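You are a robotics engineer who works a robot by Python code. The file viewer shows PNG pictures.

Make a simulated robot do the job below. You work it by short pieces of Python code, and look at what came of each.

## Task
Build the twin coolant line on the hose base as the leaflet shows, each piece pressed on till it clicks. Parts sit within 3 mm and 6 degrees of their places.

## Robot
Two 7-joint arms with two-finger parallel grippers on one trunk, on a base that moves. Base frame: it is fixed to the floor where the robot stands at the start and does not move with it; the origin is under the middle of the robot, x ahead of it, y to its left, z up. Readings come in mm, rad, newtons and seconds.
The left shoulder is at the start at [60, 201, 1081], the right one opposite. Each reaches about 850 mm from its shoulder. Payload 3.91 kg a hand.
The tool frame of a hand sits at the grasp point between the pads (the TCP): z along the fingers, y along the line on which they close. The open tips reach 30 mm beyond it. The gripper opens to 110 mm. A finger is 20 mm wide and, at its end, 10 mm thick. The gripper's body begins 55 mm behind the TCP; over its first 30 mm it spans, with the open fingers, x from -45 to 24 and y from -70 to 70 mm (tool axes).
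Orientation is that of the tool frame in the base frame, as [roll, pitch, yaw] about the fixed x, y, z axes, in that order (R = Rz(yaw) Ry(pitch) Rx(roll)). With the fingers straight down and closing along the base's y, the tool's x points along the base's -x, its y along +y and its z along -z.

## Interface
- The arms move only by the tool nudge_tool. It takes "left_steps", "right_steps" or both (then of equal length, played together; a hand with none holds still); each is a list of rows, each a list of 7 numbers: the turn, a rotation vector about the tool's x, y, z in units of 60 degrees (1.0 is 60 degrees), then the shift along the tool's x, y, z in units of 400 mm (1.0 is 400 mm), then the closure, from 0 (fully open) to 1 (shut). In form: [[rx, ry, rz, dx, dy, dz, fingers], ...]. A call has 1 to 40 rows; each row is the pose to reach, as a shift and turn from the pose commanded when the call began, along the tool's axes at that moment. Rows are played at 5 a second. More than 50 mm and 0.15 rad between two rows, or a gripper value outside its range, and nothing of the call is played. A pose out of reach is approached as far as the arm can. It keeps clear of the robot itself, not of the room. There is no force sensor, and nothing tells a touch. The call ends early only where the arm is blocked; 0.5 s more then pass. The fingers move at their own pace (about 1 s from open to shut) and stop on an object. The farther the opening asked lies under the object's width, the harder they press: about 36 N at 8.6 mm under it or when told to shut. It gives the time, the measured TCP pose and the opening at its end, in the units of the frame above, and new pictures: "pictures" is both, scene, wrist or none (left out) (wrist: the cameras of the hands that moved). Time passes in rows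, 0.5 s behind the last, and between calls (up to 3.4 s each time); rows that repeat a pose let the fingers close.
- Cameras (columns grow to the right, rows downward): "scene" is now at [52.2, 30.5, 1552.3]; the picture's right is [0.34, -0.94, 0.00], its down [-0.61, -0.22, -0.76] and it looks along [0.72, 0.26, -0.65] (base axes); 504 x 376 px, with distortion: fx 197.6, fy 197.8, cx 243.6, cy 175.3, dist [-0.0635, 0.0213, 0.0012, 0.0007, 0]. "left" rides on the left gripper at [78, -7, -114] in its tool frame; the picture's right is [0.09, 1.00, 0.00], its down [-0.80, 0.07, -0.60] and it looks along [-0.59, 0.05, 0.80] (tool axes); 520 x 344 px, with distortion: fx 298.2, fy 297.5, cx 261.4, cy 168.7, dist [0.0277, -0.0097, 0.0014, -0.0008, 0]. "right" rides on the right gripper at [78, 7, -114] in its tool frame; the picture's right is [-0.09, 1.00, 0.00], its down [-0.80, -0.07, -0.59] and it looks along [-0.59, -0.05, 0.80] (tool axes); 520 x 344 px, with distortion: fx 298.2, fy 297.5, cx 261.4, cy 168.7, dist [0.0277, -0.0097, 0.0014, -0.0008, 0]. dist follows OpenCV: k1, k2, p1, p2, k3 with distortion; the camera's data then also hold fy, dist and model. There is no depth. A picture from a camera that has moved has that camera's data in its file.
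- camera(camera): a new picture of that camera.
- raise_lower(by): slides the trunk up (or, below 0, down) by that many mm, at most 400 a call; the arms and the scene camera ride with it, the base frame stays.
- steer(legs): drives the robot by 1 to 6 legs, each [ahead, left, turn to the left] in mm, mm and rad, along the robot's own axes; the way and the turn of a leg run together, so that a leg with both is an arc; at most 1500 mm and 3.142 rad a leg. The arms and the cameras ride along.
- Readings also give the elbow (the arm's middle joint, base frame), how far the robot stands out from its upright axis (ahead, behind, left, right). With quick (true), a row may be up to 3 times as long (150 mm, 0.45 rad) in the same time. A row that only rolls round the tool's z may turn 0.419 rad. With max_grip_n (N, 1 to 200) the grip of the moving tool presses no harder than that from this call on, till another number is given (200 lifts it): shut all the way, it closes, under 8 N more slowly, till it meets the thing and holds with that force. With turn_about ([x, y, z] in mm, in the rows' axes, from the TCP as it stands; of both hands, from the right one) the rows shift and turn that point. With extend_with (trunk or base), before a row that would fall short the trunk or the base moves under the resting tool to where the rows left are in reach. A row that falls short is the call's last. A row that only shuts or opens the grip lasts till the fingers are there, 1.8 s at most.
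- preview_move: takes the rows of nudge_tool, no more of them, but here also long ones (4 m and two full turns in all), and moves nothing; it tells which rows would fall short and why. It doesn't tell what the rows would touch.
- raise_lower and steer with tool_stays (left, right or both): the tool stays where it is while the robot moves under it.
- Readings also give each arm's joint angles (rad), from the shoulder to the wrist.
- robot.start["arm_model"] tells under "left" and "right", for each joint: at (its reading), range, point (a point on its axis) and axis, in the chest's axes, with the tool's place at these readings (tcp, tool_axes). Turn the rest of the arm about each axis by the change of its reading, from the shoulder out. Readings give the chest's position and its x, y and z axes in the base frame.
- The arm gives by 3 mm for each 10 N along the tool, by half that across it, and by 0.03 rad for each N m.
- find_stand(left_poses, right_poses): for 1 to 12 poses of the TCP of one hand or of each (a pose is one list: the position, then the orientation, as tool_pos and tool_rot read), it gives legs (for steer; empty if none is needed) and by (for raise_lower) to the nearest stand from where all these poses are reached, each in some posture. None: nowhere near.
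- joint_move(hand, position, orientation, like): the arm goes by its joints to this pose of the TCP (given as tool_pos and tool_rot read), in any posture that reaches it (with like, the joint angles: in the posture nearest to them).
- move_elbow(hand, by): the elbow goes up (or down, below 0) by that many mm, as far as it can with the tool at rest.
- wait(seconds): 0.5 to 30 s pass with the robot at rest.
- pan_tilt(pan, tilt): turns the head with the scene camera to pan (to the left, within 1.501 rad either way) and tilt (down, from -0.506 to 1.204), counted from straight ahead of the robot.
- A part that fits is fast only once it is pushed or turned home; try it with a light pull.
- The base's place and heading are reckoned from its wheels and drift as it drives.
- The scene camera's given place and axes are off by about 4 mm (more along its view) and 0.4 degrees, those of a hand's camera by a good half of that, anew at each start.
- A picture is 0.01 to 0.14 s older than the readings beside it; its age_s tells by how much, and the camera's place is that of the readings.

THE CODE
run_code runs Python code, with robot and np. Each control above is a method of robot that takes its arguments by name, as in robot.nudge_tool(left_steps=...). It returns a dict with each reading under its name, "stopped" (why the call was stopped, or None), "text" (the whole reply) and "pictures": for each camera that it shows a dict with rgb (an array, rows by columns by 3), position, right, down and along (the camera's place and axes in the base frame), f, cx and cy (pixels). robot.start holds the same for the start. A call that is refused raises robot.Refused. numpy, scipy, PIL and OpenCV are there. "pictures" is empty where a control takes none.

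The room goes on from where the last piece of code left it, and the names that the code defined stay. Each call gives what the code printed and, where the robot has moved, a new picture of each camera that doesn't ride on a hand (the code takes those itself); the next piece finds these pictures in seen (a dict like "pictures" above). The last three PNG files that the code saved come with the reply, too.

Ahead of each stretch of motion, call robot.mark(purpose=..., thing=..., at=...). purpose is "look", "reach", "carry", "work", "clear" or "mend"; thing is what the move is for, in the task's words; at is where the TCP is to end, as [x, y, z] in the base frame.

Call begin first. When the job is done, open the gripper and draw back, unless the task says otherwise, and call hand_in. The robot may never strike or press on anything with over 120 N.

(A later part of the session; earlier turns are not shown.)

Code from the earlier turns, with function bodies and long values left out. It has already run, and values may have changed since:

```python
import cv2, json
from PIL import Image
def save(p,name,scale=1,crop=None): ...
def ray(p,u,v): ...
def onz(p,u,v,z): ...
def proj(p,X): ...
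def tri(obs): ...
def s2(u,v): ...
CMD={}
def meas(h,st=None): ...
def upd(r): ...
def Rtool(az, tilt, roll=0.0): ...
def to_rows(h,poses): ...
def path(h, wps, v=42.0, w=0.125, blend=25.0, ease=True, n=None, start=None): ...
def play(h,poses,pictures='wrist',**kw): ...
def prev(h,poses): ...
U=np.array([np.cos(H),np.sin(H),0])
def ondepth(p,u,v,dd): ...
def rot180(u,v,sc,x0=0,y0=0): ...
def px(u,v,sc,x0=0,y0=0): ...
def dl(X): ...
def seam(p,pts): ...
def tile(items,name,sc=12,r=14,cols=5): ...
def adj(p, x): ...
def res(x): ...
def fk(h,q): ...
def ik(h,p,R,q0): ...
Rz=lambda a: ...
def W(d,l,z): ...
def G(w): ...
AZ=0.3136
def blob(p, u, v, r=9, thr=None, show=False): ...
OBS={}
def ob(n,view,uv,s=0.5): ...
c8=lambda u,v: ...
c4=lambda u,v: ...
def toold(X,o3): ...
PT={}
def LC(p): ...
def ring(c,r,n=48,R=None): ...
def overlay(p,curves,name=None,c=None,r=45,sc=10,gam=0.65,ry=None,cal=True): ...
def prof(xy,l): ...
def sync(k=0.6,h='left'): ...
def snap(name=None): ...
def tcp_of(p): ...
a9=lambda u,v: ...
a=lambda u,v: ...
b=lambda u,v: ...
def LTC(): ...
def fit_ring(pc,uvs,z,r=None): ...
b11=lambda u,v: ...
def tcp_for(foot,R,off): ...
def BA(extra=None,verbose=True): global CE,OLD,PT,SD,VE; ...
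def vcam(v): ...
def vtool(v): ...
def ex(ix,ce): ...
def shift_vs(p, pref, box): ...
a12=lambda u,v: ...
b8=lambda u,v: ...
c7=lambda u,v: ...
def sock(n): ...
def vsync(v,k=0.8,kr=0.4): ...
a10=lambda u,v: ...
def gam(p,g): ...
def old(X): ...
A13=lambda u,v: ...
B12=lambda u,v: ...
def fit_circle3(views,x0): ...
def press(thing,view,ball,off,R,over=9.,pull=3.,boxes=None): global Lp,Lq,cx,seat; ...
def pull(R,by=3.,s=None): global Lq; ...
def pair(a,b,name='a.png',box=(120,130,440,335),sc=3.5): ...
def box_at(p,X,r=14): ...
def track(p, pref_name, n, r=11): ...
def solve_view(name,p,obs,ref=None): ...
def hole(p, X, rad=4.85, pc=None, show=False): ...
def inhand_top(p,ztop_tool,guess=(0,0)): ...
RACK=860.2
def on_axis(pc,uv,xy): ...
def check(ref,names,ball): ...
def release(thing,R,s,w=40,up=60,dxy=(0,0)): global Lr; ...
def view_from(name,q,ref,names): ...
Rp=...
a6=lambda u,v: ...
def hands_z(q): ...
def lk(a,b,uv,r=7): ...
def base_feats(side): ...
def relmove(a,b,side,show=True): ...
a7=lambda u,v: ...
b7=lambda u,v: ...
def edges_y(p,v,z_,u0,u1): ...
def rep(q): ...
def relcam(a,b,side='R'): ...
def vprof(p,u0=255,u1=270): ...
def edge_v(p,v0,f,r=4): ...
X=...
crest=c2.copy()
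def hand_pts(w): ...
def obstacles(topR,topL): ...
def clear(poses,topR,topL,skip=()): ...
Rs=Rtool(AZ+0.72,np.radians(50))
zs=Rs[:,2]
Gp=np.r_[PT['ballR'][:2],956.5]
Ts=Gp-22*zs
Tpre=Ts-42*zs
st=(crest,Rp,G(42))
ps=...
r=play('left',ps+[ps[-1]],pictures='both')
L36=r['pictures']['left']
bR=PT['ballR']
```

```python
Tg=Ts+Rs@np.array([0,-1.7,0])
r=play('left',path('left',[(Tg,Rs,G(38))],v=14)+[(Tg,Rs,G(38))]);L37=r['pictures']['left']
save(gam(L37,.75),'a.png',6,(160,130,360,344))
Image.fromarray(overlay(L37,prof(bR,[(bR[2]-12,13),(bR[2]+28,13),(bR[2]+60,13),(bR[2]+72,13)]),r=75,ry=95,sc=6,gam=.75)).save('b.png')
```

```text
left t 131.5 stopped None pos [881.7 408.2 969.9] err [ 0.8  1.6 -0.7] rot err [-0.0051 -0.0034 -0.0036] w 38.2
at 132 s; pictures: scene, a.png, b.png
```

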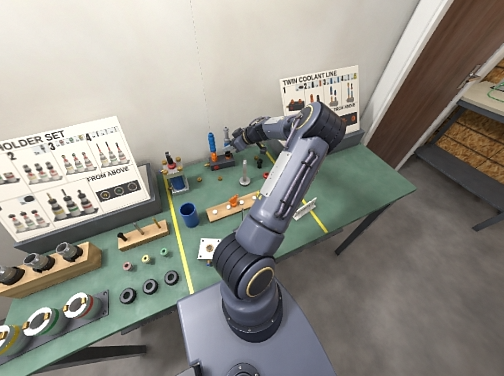

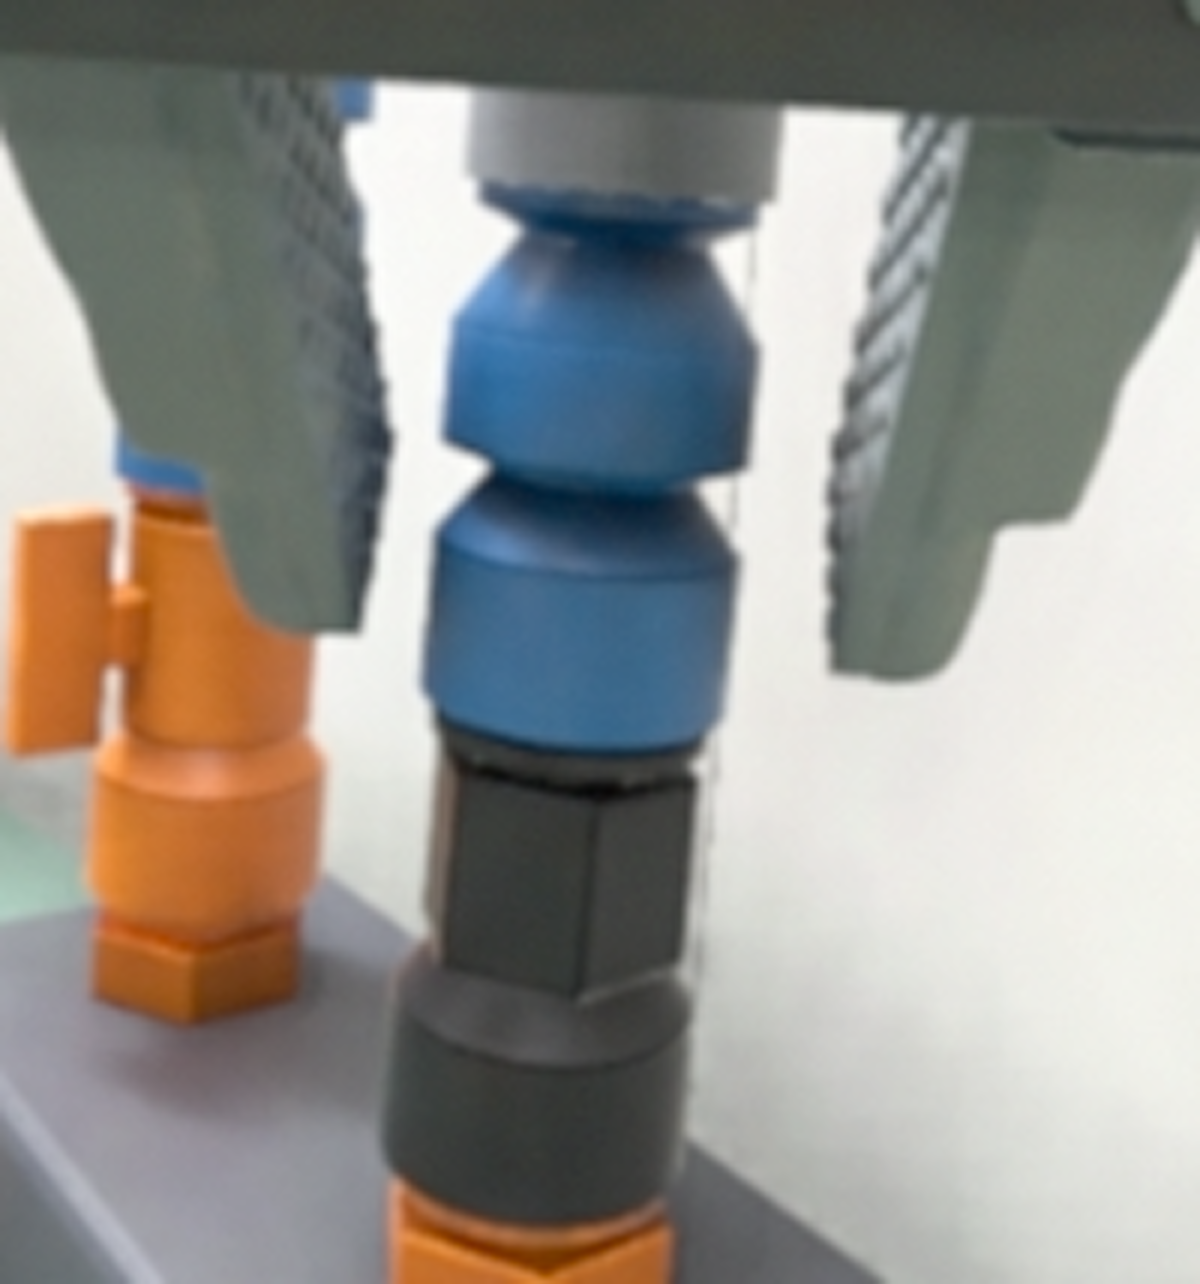

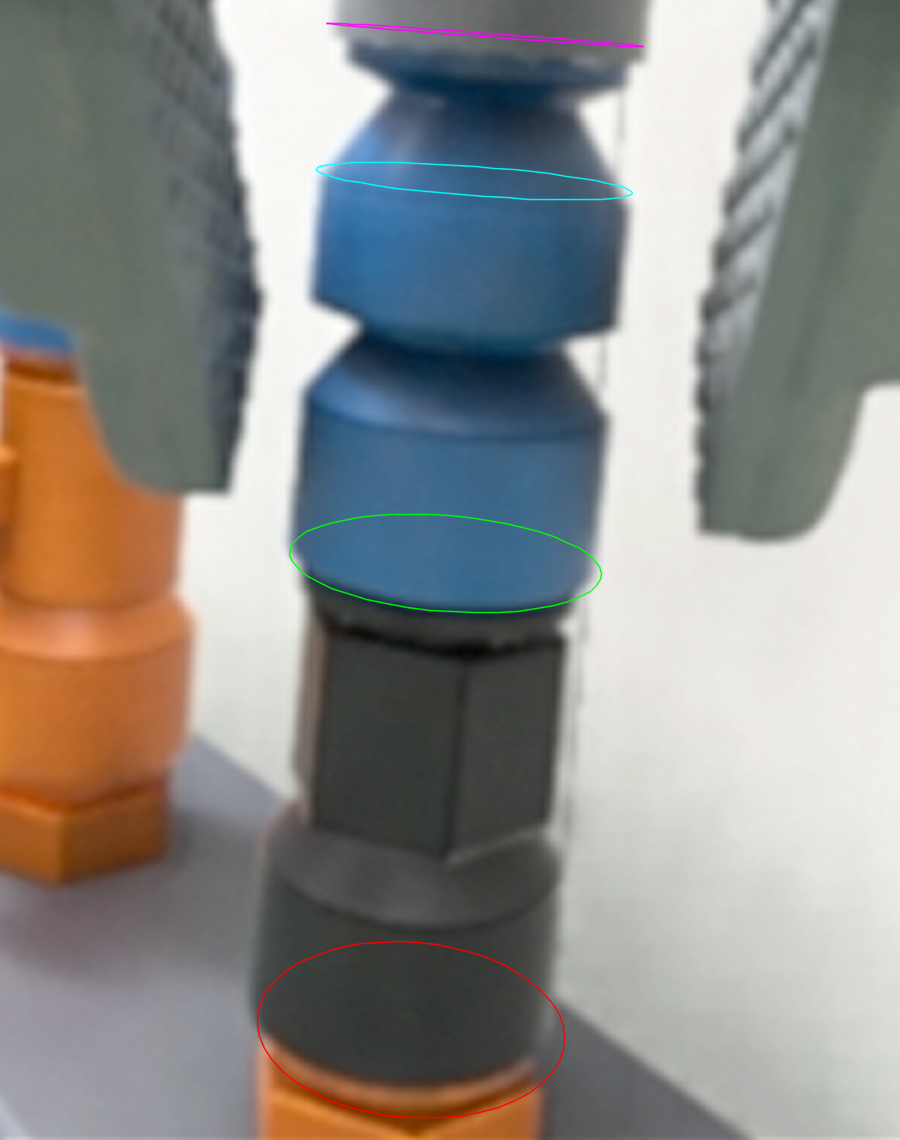

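```python
r=play('left',[(Tg,Rs,1),(Tg,Rs,1)]);L38=r['pictures']['left']
r=play('left',[(Tg+[0,0,x],Rs,1) for x in (3,10,18,23,24,23,18,14,14)]);L39=r['pictures']['left']
Image.fromarray(np.hstack([cv2.resize(gam(q,.75)[140:344,195:325],None,fx=6,fy=6,interpolation=cv2.INTER_CUBIC) for q in (L38,L39)])).save('a.png')
print('blue',shift_vs(L39,L38,(236,120,286,170)),'valve',shift_vs(L39,L38,(305,45,350,90)),'black',shift_vs(L39,L38,(240,35,295,75)))
print('expected',[(proj(LC(L38),np.array(X)-[0,0,14])-proj(LC(L38),X)).round(1) for X in (PT['ballL'],bR+[-6,-10,8])])
```

```text
left t 132.9 stopped None pos [881.3 408.4 969.8] err [ 0.4  1.8 -0.8] rot err [-0.      0.0012  0.0022] w 25.4
left t 134.8 stopped None pos [881.4 406.2 984.8] err [ 0.5 -0.4  0.2] rot err [-0.005  -0.0012 -0.0023] w 25.4
blue [-0.04  0.04] valve [  3.31 -39.  ] black [ 3.94 -9.79]
expected [array([[  1.1, -20.1]]), array([[  1.9, -29. ]])]
at 135 s; pictures: scene, a.png
```

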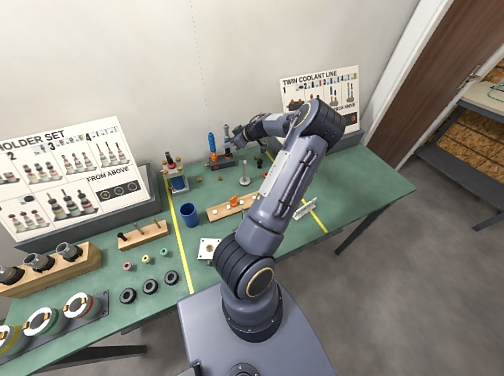

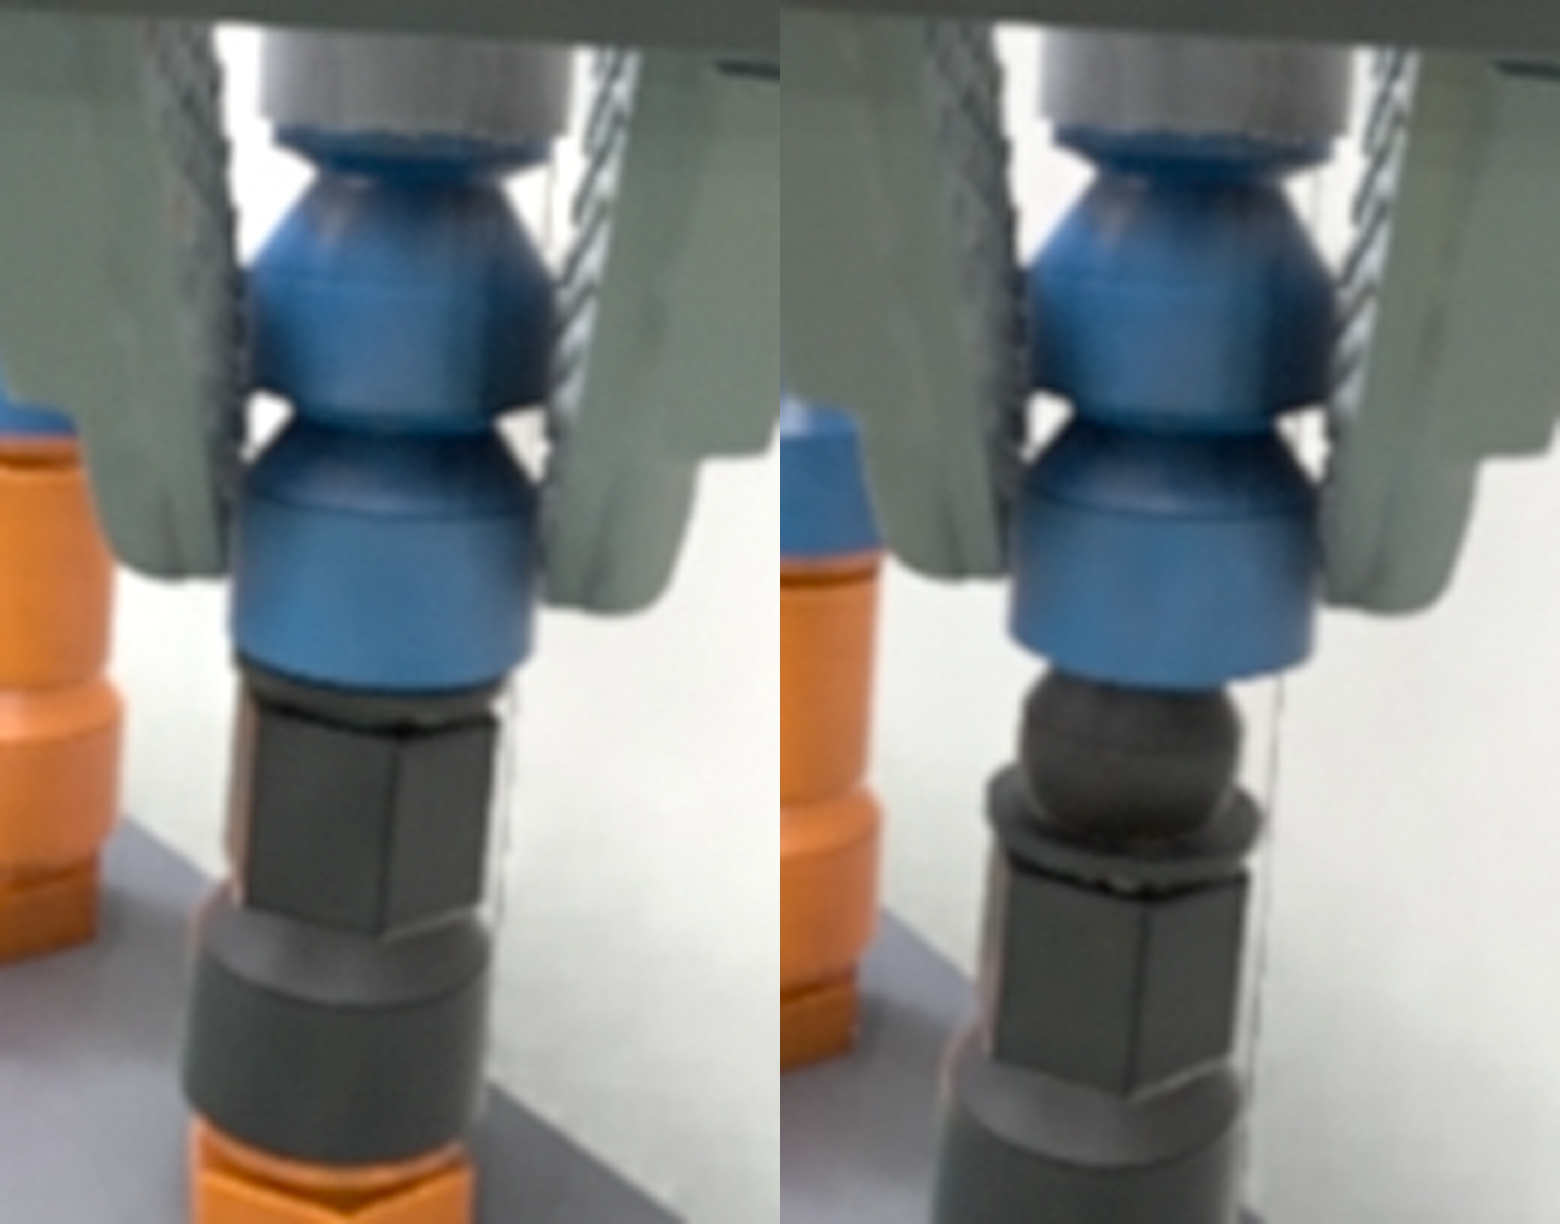

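```python
ah=np.array([np.cos(AZ+.72),np.sin(AZ+.72),0])
T0=Tg+np.array([-0.5,1.4,0])
def slant(F): return T0+np.array([0,0,-1.7-0.212*F])+ah*0.074*F
robot.mark(purpose='work',thing='short blue hose piece',at=(T0-[0,0,1.7]).round().tolist())
ps=[(T0+[0,0,x],Rs,1) for x in (12,8,4,1,-1)]+[(slant(F),Rs,1) for F in (6,14,21,26,26)]
r=play('left',ps);L40=r['pictures']['left']
def rep2(q,ref): print('blue',shift_vs(q,ref,(236,120,286,170)),'black hex',shift_vs(q,ref,(240,45,295,75)),'valve',shift_vs(q,ref,(305,45,350,90)))
rep2(L40,L38)
r=play('left',[(slant(F),Rs,1) for F in (15,4,-5,-10,-10)]);L41=r['pictures']['left'];rep2(L41,L38)
Image.fromarray(np.hstack([cv2.resize(gam(q,.7)[190:344,215:305],None,fx=6,fy=6,interpolation=cv2.INTER_CUBIC) for q in (L38,L40,L41)])).save('a.png')
```

```text
left t 136.9 stopped None pos [878.3 408.8 968.7] err [-3.  -0.8  5.3] rot err [ 0.0046 -0.0008  0.003 ] w 25.4
blue [-0.   0.1] black hex [-2.37  1.53] valve [-2.51  1.36]
left t 138.0 stopped None pos [878.4 408.9 968.8] err [-1.6  1.6 -2.3] rot err [-0.0006  0.0023  0.002 ] w 25.4
blue [-0.01  0.11] black hex [-2.4   1.67] valve [-2.58  1.67]
at 138 s; pictures: scene, a.png
```

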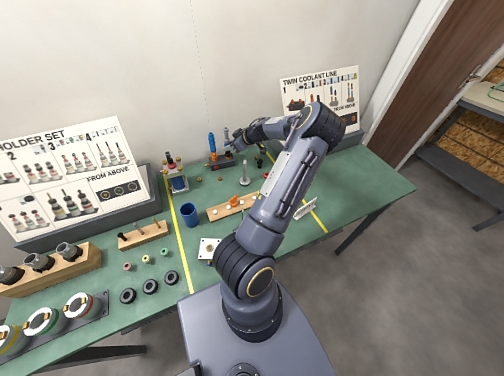

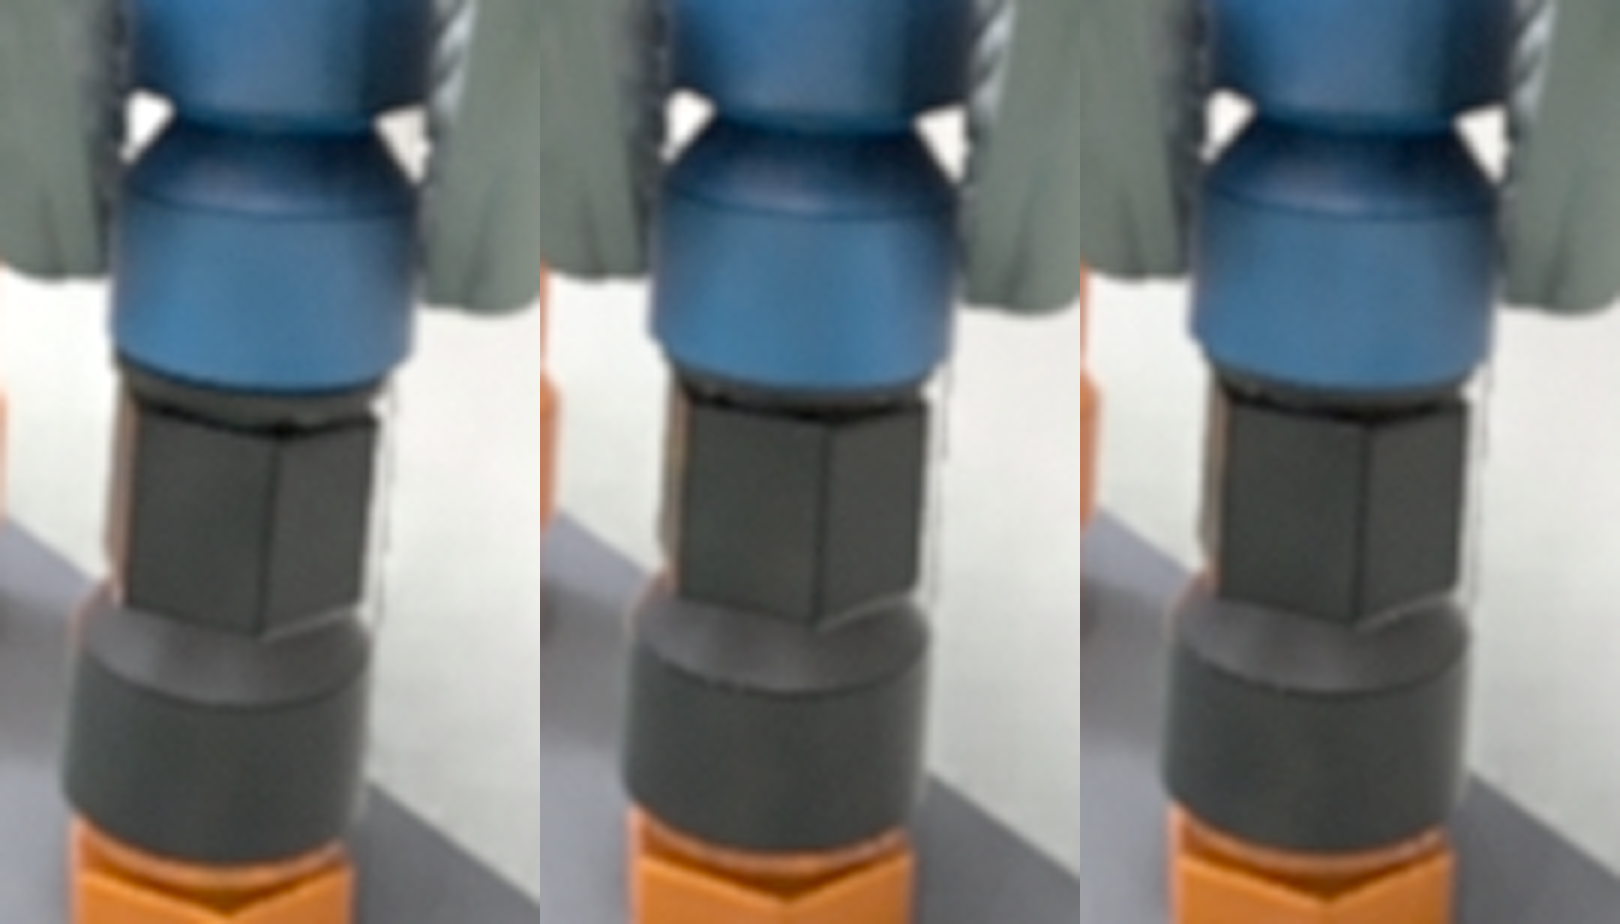

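```python
robot.mark(purpose='clear',thing='short blue hose piece',at=Tpre.round().tolist())
pn=slant(0)+[0,0,0.5]
r=play('left',[(pn,Rs,1),(pn,Rs,G(42))]);L42=r['pictures']['left']
pv=PT['yellow'];Rv=Rtool(AZ+1.35,0)
robot.mark(purpose='reach',thing='yellow hose piece',at=[*pv[:2].round().tolist(),893])
ps=path('left',[(pn-48*zs,Rs,G(42)),(W(880,60,1040),Rtool(AZ+0.9,0.5),G(42)),(W(770,70,1030),Rtool(AZ+1.25,0.08),G(42)),(np.r_[pv[:2],985],Rv,G(40)),(np.r_[pv[:2],950],Rv,G(40))],v=36,blend=16)
print(len(ps));clear(ps+[(np.r_[pv[:2],893],Rv,G(38))],1056,1042)
prev('left',ps)
save(gam(L42,.75),'a.png',6,(160,130,360,344))
```

```text
left t 139.2 stopped None pos [879.9 407.  969.3] err [-0.5 -1.  -0.1] rot err [0.0018 0.0024 0.0015] w 42.2
14
[((7.4, 0), ('f+', 'R')), ((8.6, 0), ('f-', 'R')), ((13.0, 14), ('f+', 'bench')), ((13.0, 14), ('f-', 'bench')), ((21.4, 14), ('body', 'rod')), ((23.1, 0), ('body', 'R')), ((26.7, 6), ('f+', 'rod'))]
every row is in reach
at 139 s; pictures: scene, a.png
```

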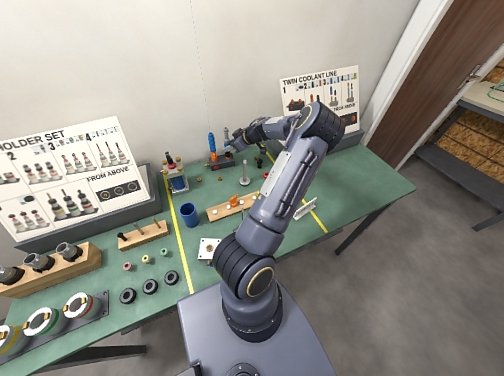

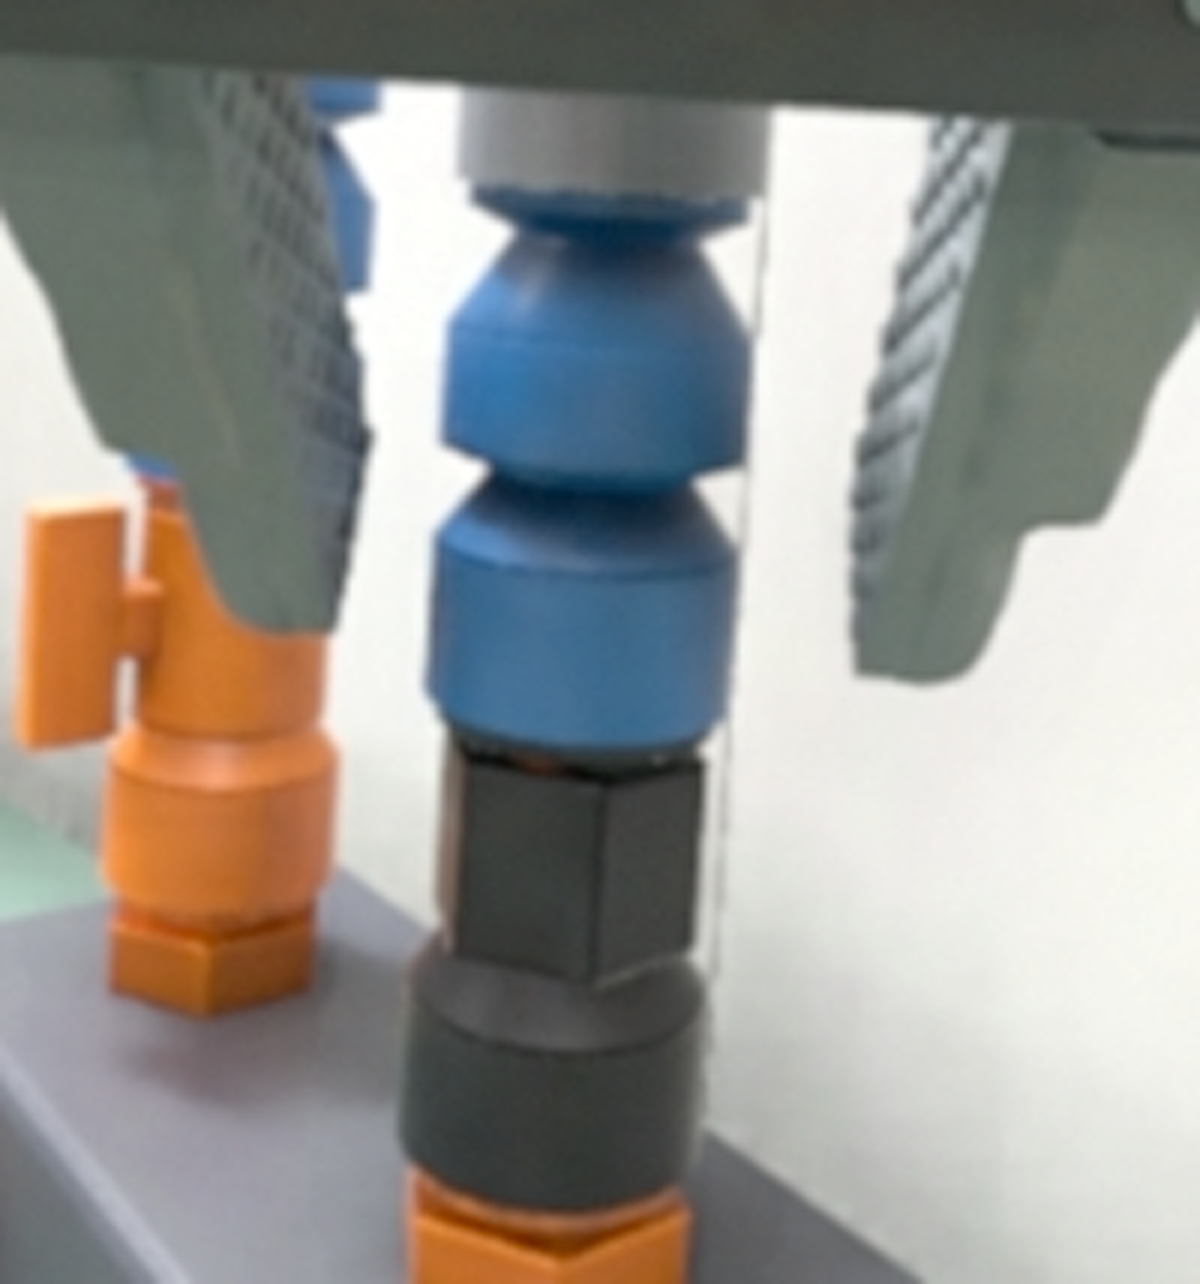

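```python
import inspect
robot.mark(purpose='reach',thing='yellow piece',at=[667,308,894])
r=play('left',ps+[ps[-1]],pictures='both');L43=r['pictures']['left']
print(r['left_joints'] if 'left_joints' in r else [k for k in r])
save(gam(L43,0.7),'a.png',2)
print(PT.keys());print({k:[o[0] for o in v] for k,v in OBS.items() if k in ('yellow','rnd','slotL','slotR')})
```

```text
left t 142.6 stopped None pos [667.4 307.7 949.9] err [-0.  -0.6 -0.1] rot err [ 0.0021 -0.0014  0.005 ] w 40.3
['stopped', 'text', 'time', 'left_tool_pos', 'left_tool_rot', 'left_gripper_width', 'left_joint angles', 'left_elbow', 'right_tool_pos', 'right_tool_rot', 'right_gripper_width', 'right_joint angles', 'right_elbow', "left joints allow a turn about the tool's z of", 'trunk travel left (down, up)', 'robot x, y, heading', 'stands out', 'chest position', 'chest axes', 'head pan, tilt', 'pictures']
dict_keys(['yellow', 'blueS', 'shFR', 'shFL', 'foot', 'bFR', 'yR', 'pR', 'pL', 'blue', 'ballR', 'leafBR', 'leafTR', 'ballL', 'valve', 'ring', 'peg2', 'rodtop', 'nut1', 'tie1', 'tie2', 'tie3', 'peg1', 'peg3', 'black', 'rackFL', 'cRL', 'cRR', 'cFL', 'cFR', 'cFRb', 'cFLb', 'nut2', 'yRr', 'hexR', 'hexL', 'grey', 'rnd', 'rackFR', 'wingN', 'wingF', 'wingB', 'blackB', 'valveB', 'blueSB', 'blueL', 'slotL', 'slotR', 'blueLB'])
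{'yellow': ['S2', 'S3', 'S1', 'L3', 'L4', 'L5', 'L11', 'L15'], 'rnd': ['L11', 'S3', 'L25'], 'slotL': ['L20', 'L4'], 'slotR': ['L20', 'L4']}
at 143 s; pictures: scene, a.png
```

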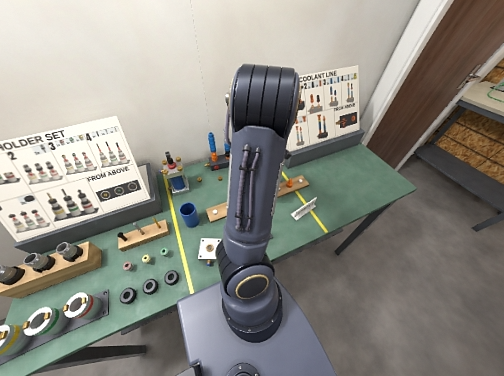

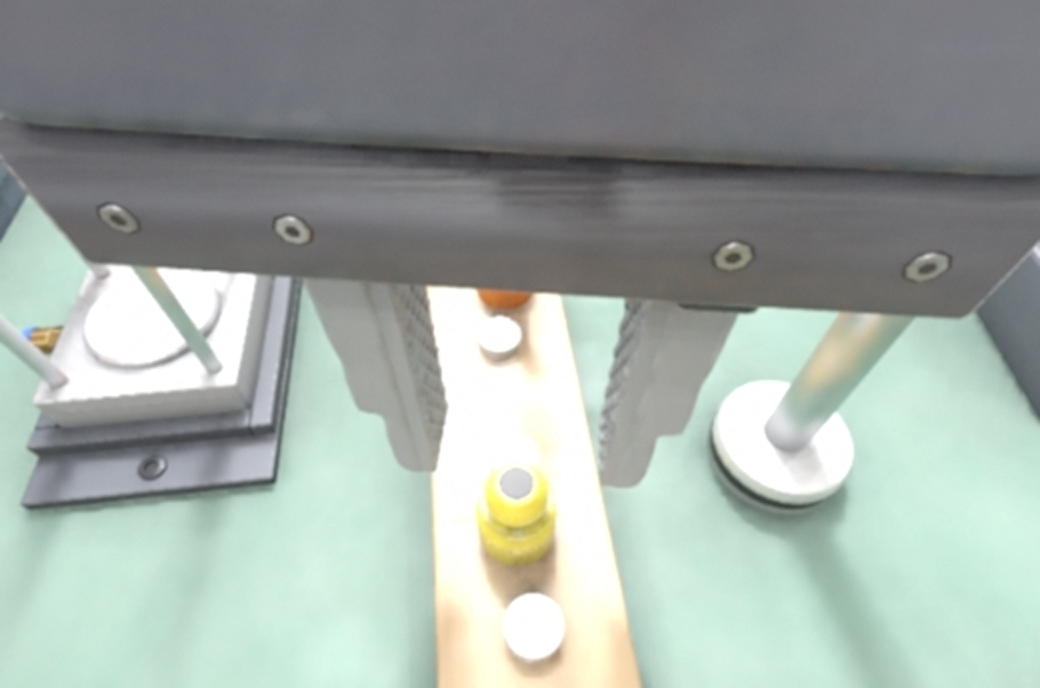

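```python
c=hole(L43,PT['yellow']);pc=LC(L43)
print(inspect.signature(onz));X=onz(pc,c,894.8);print(X,dl(X),dl(PT['yellow']))
overlay(L43,prof(X[:2],[(894.8,4.85),(RACK,13),(RACK+12.5,13),(888,9.5)])+[ring(W(729.3,116,866.5),9.5),ring(W(729.3,60,866.5),9.5)],'a.png',r=55,sc=8,gam=2.0)
print(tcp_of(L43), CMD['left'][0], r['left_joint angles'])
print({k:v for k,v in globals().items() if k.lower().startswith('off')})
```

```text
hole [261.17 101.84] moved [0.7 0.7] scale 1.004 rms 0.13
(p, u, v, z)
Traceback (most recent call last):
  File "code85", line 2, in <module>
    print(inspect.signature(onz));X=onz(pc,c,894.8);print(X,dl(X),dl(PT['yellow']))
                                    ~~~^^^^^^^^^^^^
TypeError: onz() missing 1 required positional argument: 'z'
at 143 s; pictures: none, as the robot has not moved
```

```python
X=onz(pc,*c,894.8);print(X,dl(X),dl(PT['yellow']))
overlay(L43,prof(X[:2],[(894.8,4.85),(RACK,13),(RACK+12.5,13),(888,9.5)])+[ring(W(729.3,116,866.5),9.5),ring(W(729.3,60,866.5),9.5)],'a.png',r=55,sc=8,gam=2.0)
print(tcp_of(L43), CMD['left'][0], r['left_joint angles'])
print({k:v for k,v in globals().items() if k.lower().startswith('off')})
```

```text
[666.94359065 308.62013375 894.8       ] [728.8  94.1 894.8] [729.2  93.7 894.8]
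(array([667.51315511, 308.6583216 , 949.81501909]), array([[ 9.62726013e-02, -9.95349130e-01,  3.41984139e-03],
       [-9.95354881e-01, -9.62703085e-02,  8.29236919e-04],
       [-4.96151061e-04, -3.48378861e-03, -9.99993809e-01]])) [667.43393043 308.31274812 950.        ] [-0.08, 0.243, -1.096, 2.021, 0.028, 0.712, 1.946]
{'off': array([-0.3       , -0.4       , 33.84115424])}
at 143 s; pictures: a.png
```

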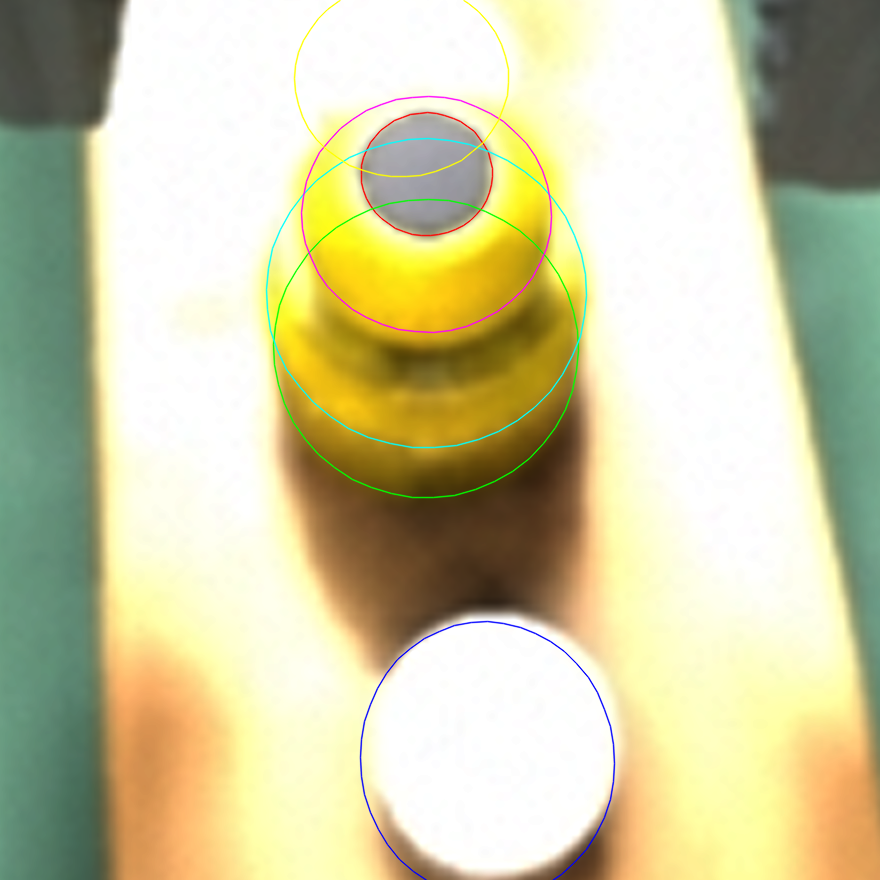

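```python
pt,Rt=tcp_of(L43)
gp=np.r_[CMD['left'][0][:2]+(X[:2]-pt[:2]),893.8]
robot.mark(purpose='reach',thing='yellow piece',at=gp.round().tolist())
ps=path('left',[(gp,Rv,G(38))],v=22.)
r=play('left',ps+[(gp,Rv,G(38)),(gp,Rv,1)]);L44=r['pictures']['left']
pt,Rt=tcp_of(L44);print(pt)
c=hole(L44,np.r_[pt[:2],894.8]);X=onz(LC(L44),*c,894.8);print('top in tool',Rt.T@(X-pt))
save(gam(L44,1.5),'a.png',2)
```

```text
left t 144.4 stopped None pos [665.9 307.9 892.2] err [-1.  -0.4 -1.6] rot err [ 0.0023 -0.0034 -0.003 ] w 25.0
[666.52116553 307.50601722 892.10228828]
  hole [258.3  158.91] moved [-1.3  2. ] scale 1.03 rms 0.38
top in tool [-1.09509257 -0.48787671 -2.69955856]
at 144 s; pictures: scene, a.png
```

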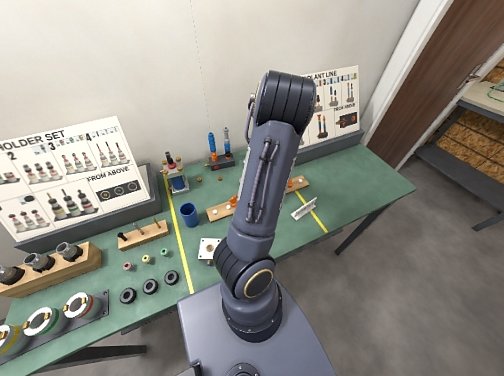

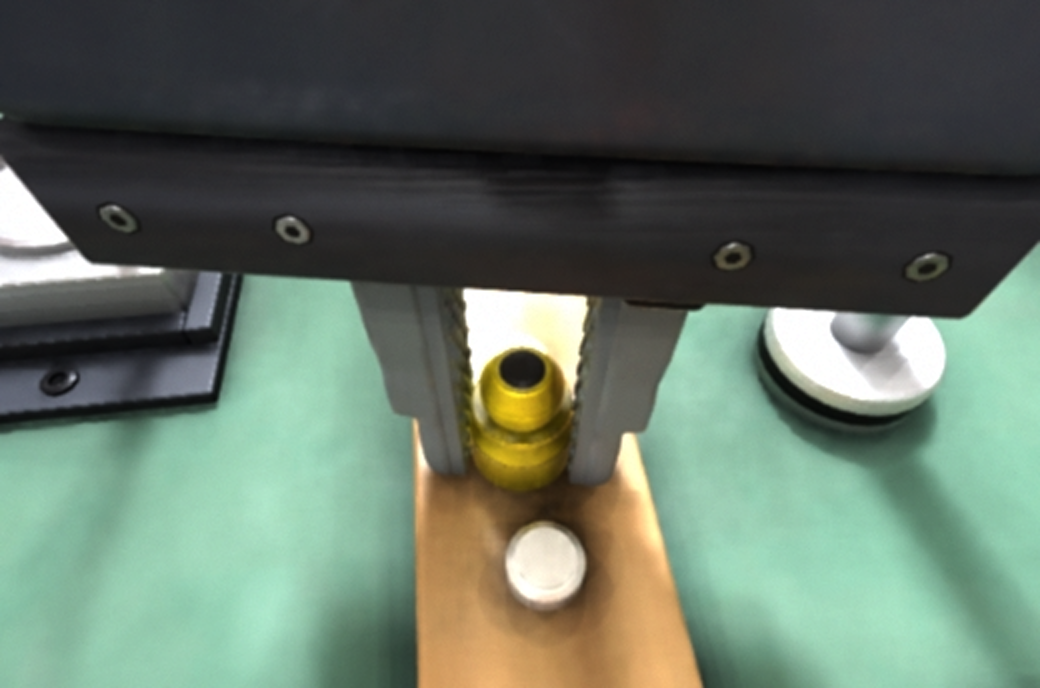

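```python
ft=pt[2]-RACK
def tring(x,y,z,r): return (ring(np.array([x,y,z]),r))@Rt.T+pt
cur=[tring(-1.1,-0.45,ft-34.6,4.85),tring(-1.1,-0.45,ft,13),tring(-1.1,-0.45,ft-12.5,13),tring(-1.1,-.45,ft-28,9.5)]
overlay(L44,cur,'a.png',r=45,sc=10,gam=0.9)
print(ft, dl(PT['blueLB']),PT['blueLB'],PT['ballL'],PT['valveB'])
print({k:[o[0] for o in v] for k,v in OBS.items() if k in ('blueLB','blueSB')})
```

```text
31.902288278042874 [ 982.2  199.7 1041.2] [ 876.91882392  485.40999529 1041.21766555] [876.91882392 485.40999529 911.21766555] [877.15224082 485.25068734 958.83527759]
{'blueSB': ['L23'], 'blueLB': ['L28']}
at 144 s; pictures: a.png
```

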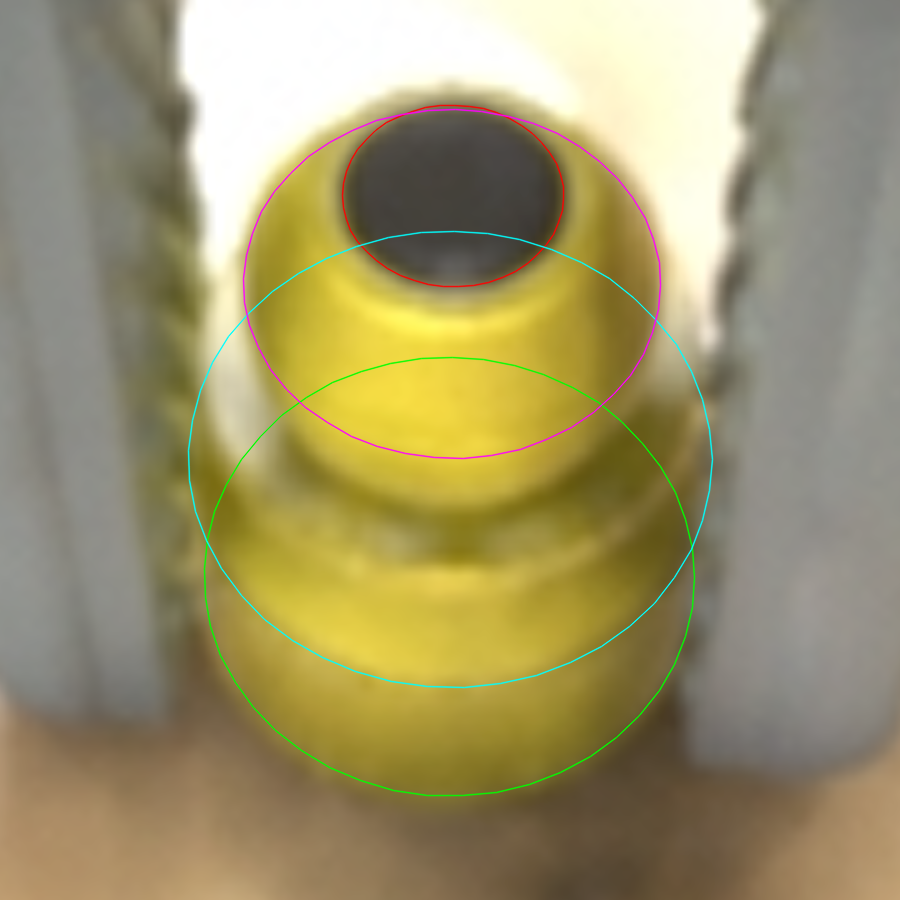

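```python
off=np.array([-1.0,-0.45,31.9])
hv=tcp_for(PT['blueLB']+[0,0,12],Rp,off)
g0=CMD['left'][0]
Rm=Rtool(AZ+0.85,0)
ps=path('left',[(g0+[0,0,45],Rv,1),(W(765,118,1040),Rm,1),(W(925,185,1100),Rp,1),(hv+[0,0,8],Rp,1),(hv,Rp,1)])
print(len(ps));clear(ps,1055,1041);prev('left',ps)
```

```text
17
[((14.1, 16), ('f+', 'L')), ((14.1, 16), ('f-', 'L')), ((16.9, 16), ('wrist', 'wall')), ((20.5, 16), ('body', 'wall')), ((21.2, 1), ('body', 'rod')), ((23.7, 0), ('f+', 'bench')), ((23.7, 0), ('f-', 'bench')), ((24.5, 16), ('f-', 'R'))]
every row is in reach
at 144 s; pictures: scene
```

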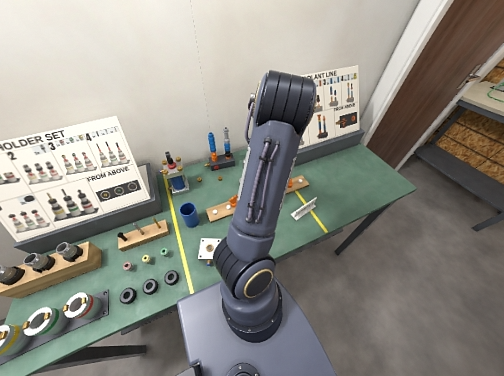

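```python
robot.mark(purpose='carry',thing='yellow piece',at=hv.round().tolist())
r=play('left',ps+[ps[-1]]);L45=r['pictures']['left']
save(gam(L45,0.7),'a.png',2);print(r['left_joint angles'],r['trunk travel left (down, up)'])
names=['hexR','hexL','cFL','cFR','cRR','cRL','cFLb','blueLB','blueSB']
print({n:proj(LC(L45),PT[n])[0].round(1) for n in names})
```

```text
left t 148.2 stopped None pos [ 876.2  485.3 1084.3] err [ 0.4 -0.3 -0.8] rot err [ 0.0039 -0.0012  0.0016] w 24.9
[0.866, 0.511, -0.965, 0.967, 0.456, 1.489, -0.15] [-525.0, 65.0]
{'hexR': array([189.6,  15.1]), 'hexL': array([259. ,  25.7]), 'cFL': array([288.1,  11.6]), 'cFR': array([161.1,  -8.5]), 'cRR': array([164.3,  56.1]), 'cRL': array([278.1,  71.7]), 'cFLb': array([285.2,   4.4]), 'blueLB': array([256.2, 110. ]), 'blueSB': array([159.8,  66.6])}
at 148 s; pictures: scene, a.png
```

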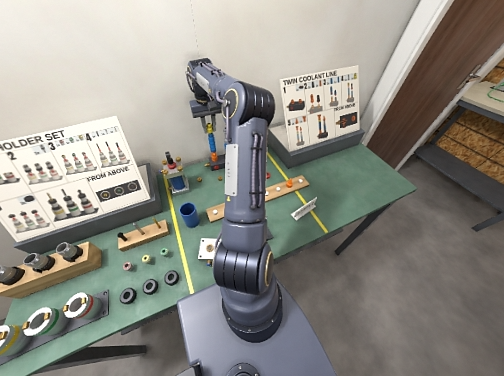

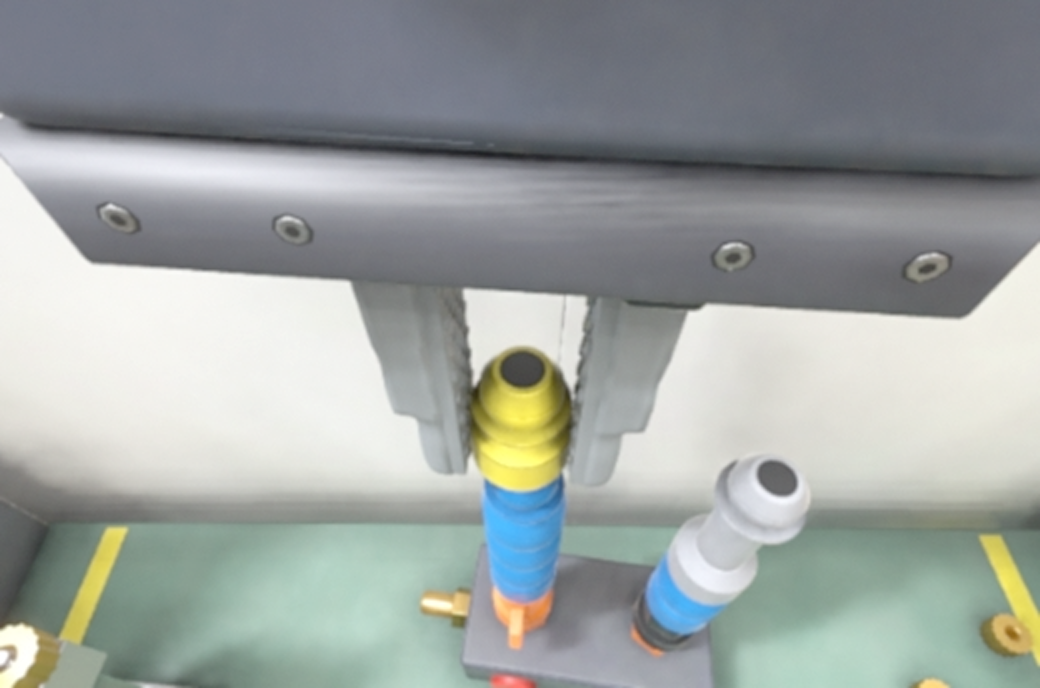

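```python
pt,Rt=tcp_of(L45);print(pt)
pc=LC(L45)
cg=hole(L45,np.r_[PT['ballR'][:2],1054]);print('grey top',on_axis(pc,cg,PT['ballR'][:2]))
xy=PT['blueLB'][:2]
cur=prof(xy,[(1041.2-12.5,11.5),(1041.2-34.5,13),(947,13)])+[PT[n][None] for n in ['cFL','cRL','cRR','hexL','hexR']]+[ring(np.r_[PT['ballR'][:2],1054],4.85)]
overlay(L45,cur,'a.png',c=(215,70),r=105,ry=75,sc=6,gam=0.7)
overlay(L45,prof(xy,[(1041.2-12.5,11.5),(1041.2-7,9.5)])+[tring(-1.0,-.45,31.9,13)],'b.png',c=(258,110),r=40,ry=40,sc=12,gam=0.7)
```

```text
[ 877.23054166  487.49221232 1083.33536647]
  hole [130.63 104.53] moved [ 3.  -0.6] scale 1.007 rms 0.17
grey top [ 888.41209388  422.66529935 1051.90189213]
at 148 s; pictures: a.png, b.png
```

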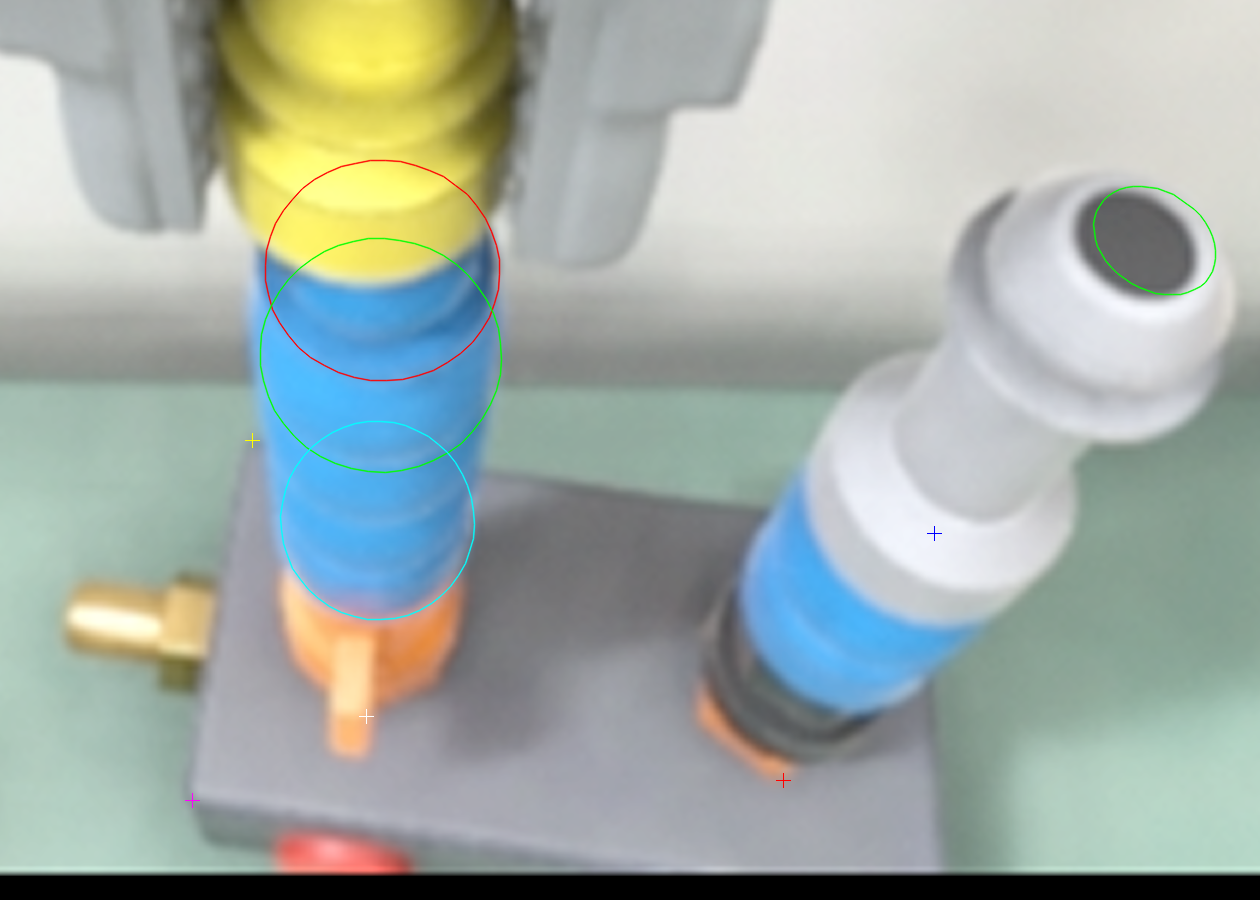

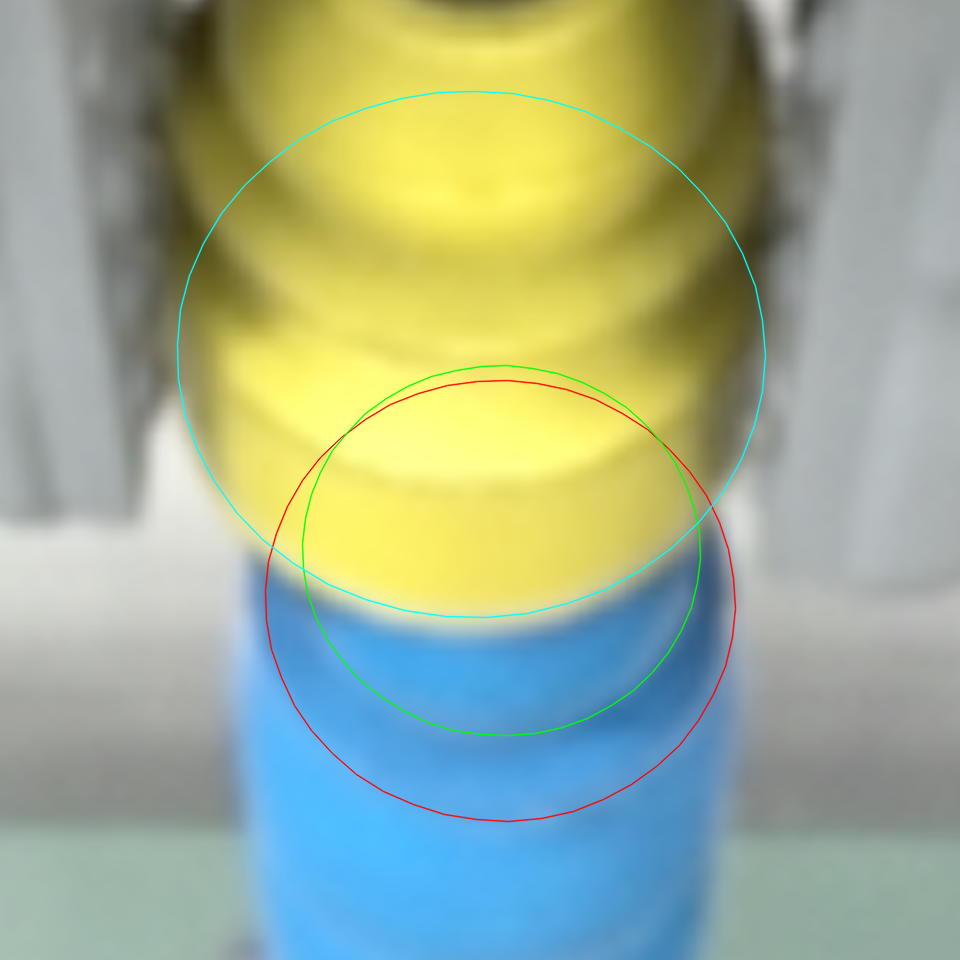

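```python
print({n:[o[0] for o in OBS[n]] for n in ['cFL','cRL','hexR','cFLb']})
obs={}
for n in ['cFL','cRL','hexR']:
    try:
        uv=track(L45,'L23',n,9);print(n,uv.round(1),proj(LC(L45),PT[n])[0].round(1));obs[n]=uv
    except Exception as e: print(n,e)
# silhouettes: blue stack centre line at several rows, yellow centre line
im=L45['rgb'].astype(float);bl=im[...,2]-im[...,0]
def cent(row,m,u0=235,u1=285):
    v=m[row,u0:u1];lo=(v[:3].mean()+v[-3:].mean())/2;hi=np.percentile(v,70);w=np.clip((v-lo)/(hi-lo)*2-.5,0,1);return (w*np.arange(u0,u1)).sum()/w.sum(),w.sum()
for row in (60,70,80,88,92): 
    c_,w_=cent(row,bl); 
    zz=np.linspace(930,1045,400);uv=proj(pc,np.c_[np.tile(xy,(400,1)),zz]);i=abs(uv[:,1]-row).argmin()
    print(row,round(c_,2),round(w_,1),'axis',uv[i].round(2),zz[i].round())
```

```text
{'cFL': ['L8', 'S2', 'S3', 'L9', 'L10', 'L14', 'L18', 'L23', 'L28'], 'cRL': ['L8', 'S2', 'S3', 'L9', 'L10', 'L23'], 'hexR': ['L9', 'L8', 'L10', 'L14', 'L18', 'L23', 'L28'], 'cFLb': ['L8', 'S2', 'S3', 'L9', 'L10', 'L14', 'L18', 'L23', 'L28']}
cFL [289.   12.7] [288.1  11.6]
cRL [280.2  73.8] [278.1  71.7]
hexR [191.2  14.3] [189.6  15.1]
60 258.76 31.6 axis [257.14  60.05] 950.0
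70 258.25 35.2 axis [256.95  69.98] 974.0
80 258.7 36.3 axis [256.76  79.96] 995.0
88 258.13 40.0 axis [256.6  88. ] 1009.0
92 259.2 37.3 axis [256.52  92.03] 1016.0
at 148 s; pictures: none, as the robot has not moved
```

```python
obs2={k:obs[k] for k in ('cFL','hexR')};obs2['cRL']=np.array([280.,72.5])
p_,R_=solve_view('L45',L45,obs2);print(p_,'foot',p_+R_@off,'ball',PT['blueLB'])
vc=vcam('L45');print(proj(vc,np.r_[xy,1009]),'grey',on_axis(vc,cg,PT['ballR'][:2]))
for z in (1052,1053,1054,1055): print(z,onz(vc,*cg,z)-np.r_[PT['ballR'][:2],z])
```

```text
L45 res [ 0.5 -0.6 -0.1  1.  -0.7 -0.5]
[ 877.34242698  486.556635   1083.18106662] foot [ 878.32428131  486.35647335 1051.2779571 ] ball [ 876.91882392  485.40999529 1041.21766555]
[[258.2629056   88.42001411]] grey [ 888.04398891  421.96447167 1052.81153626]
1052 [ 0.49528921 -0.19055871  0.        ]
1053 [-0.07906664  0.11241428  0.        ]
1054 [-0.65342248  0.41538728  0.        ]
1055 [-1.22777833  0.71836027  0.        ]
at 148 s; pictures: none, as the robot has not moved
```

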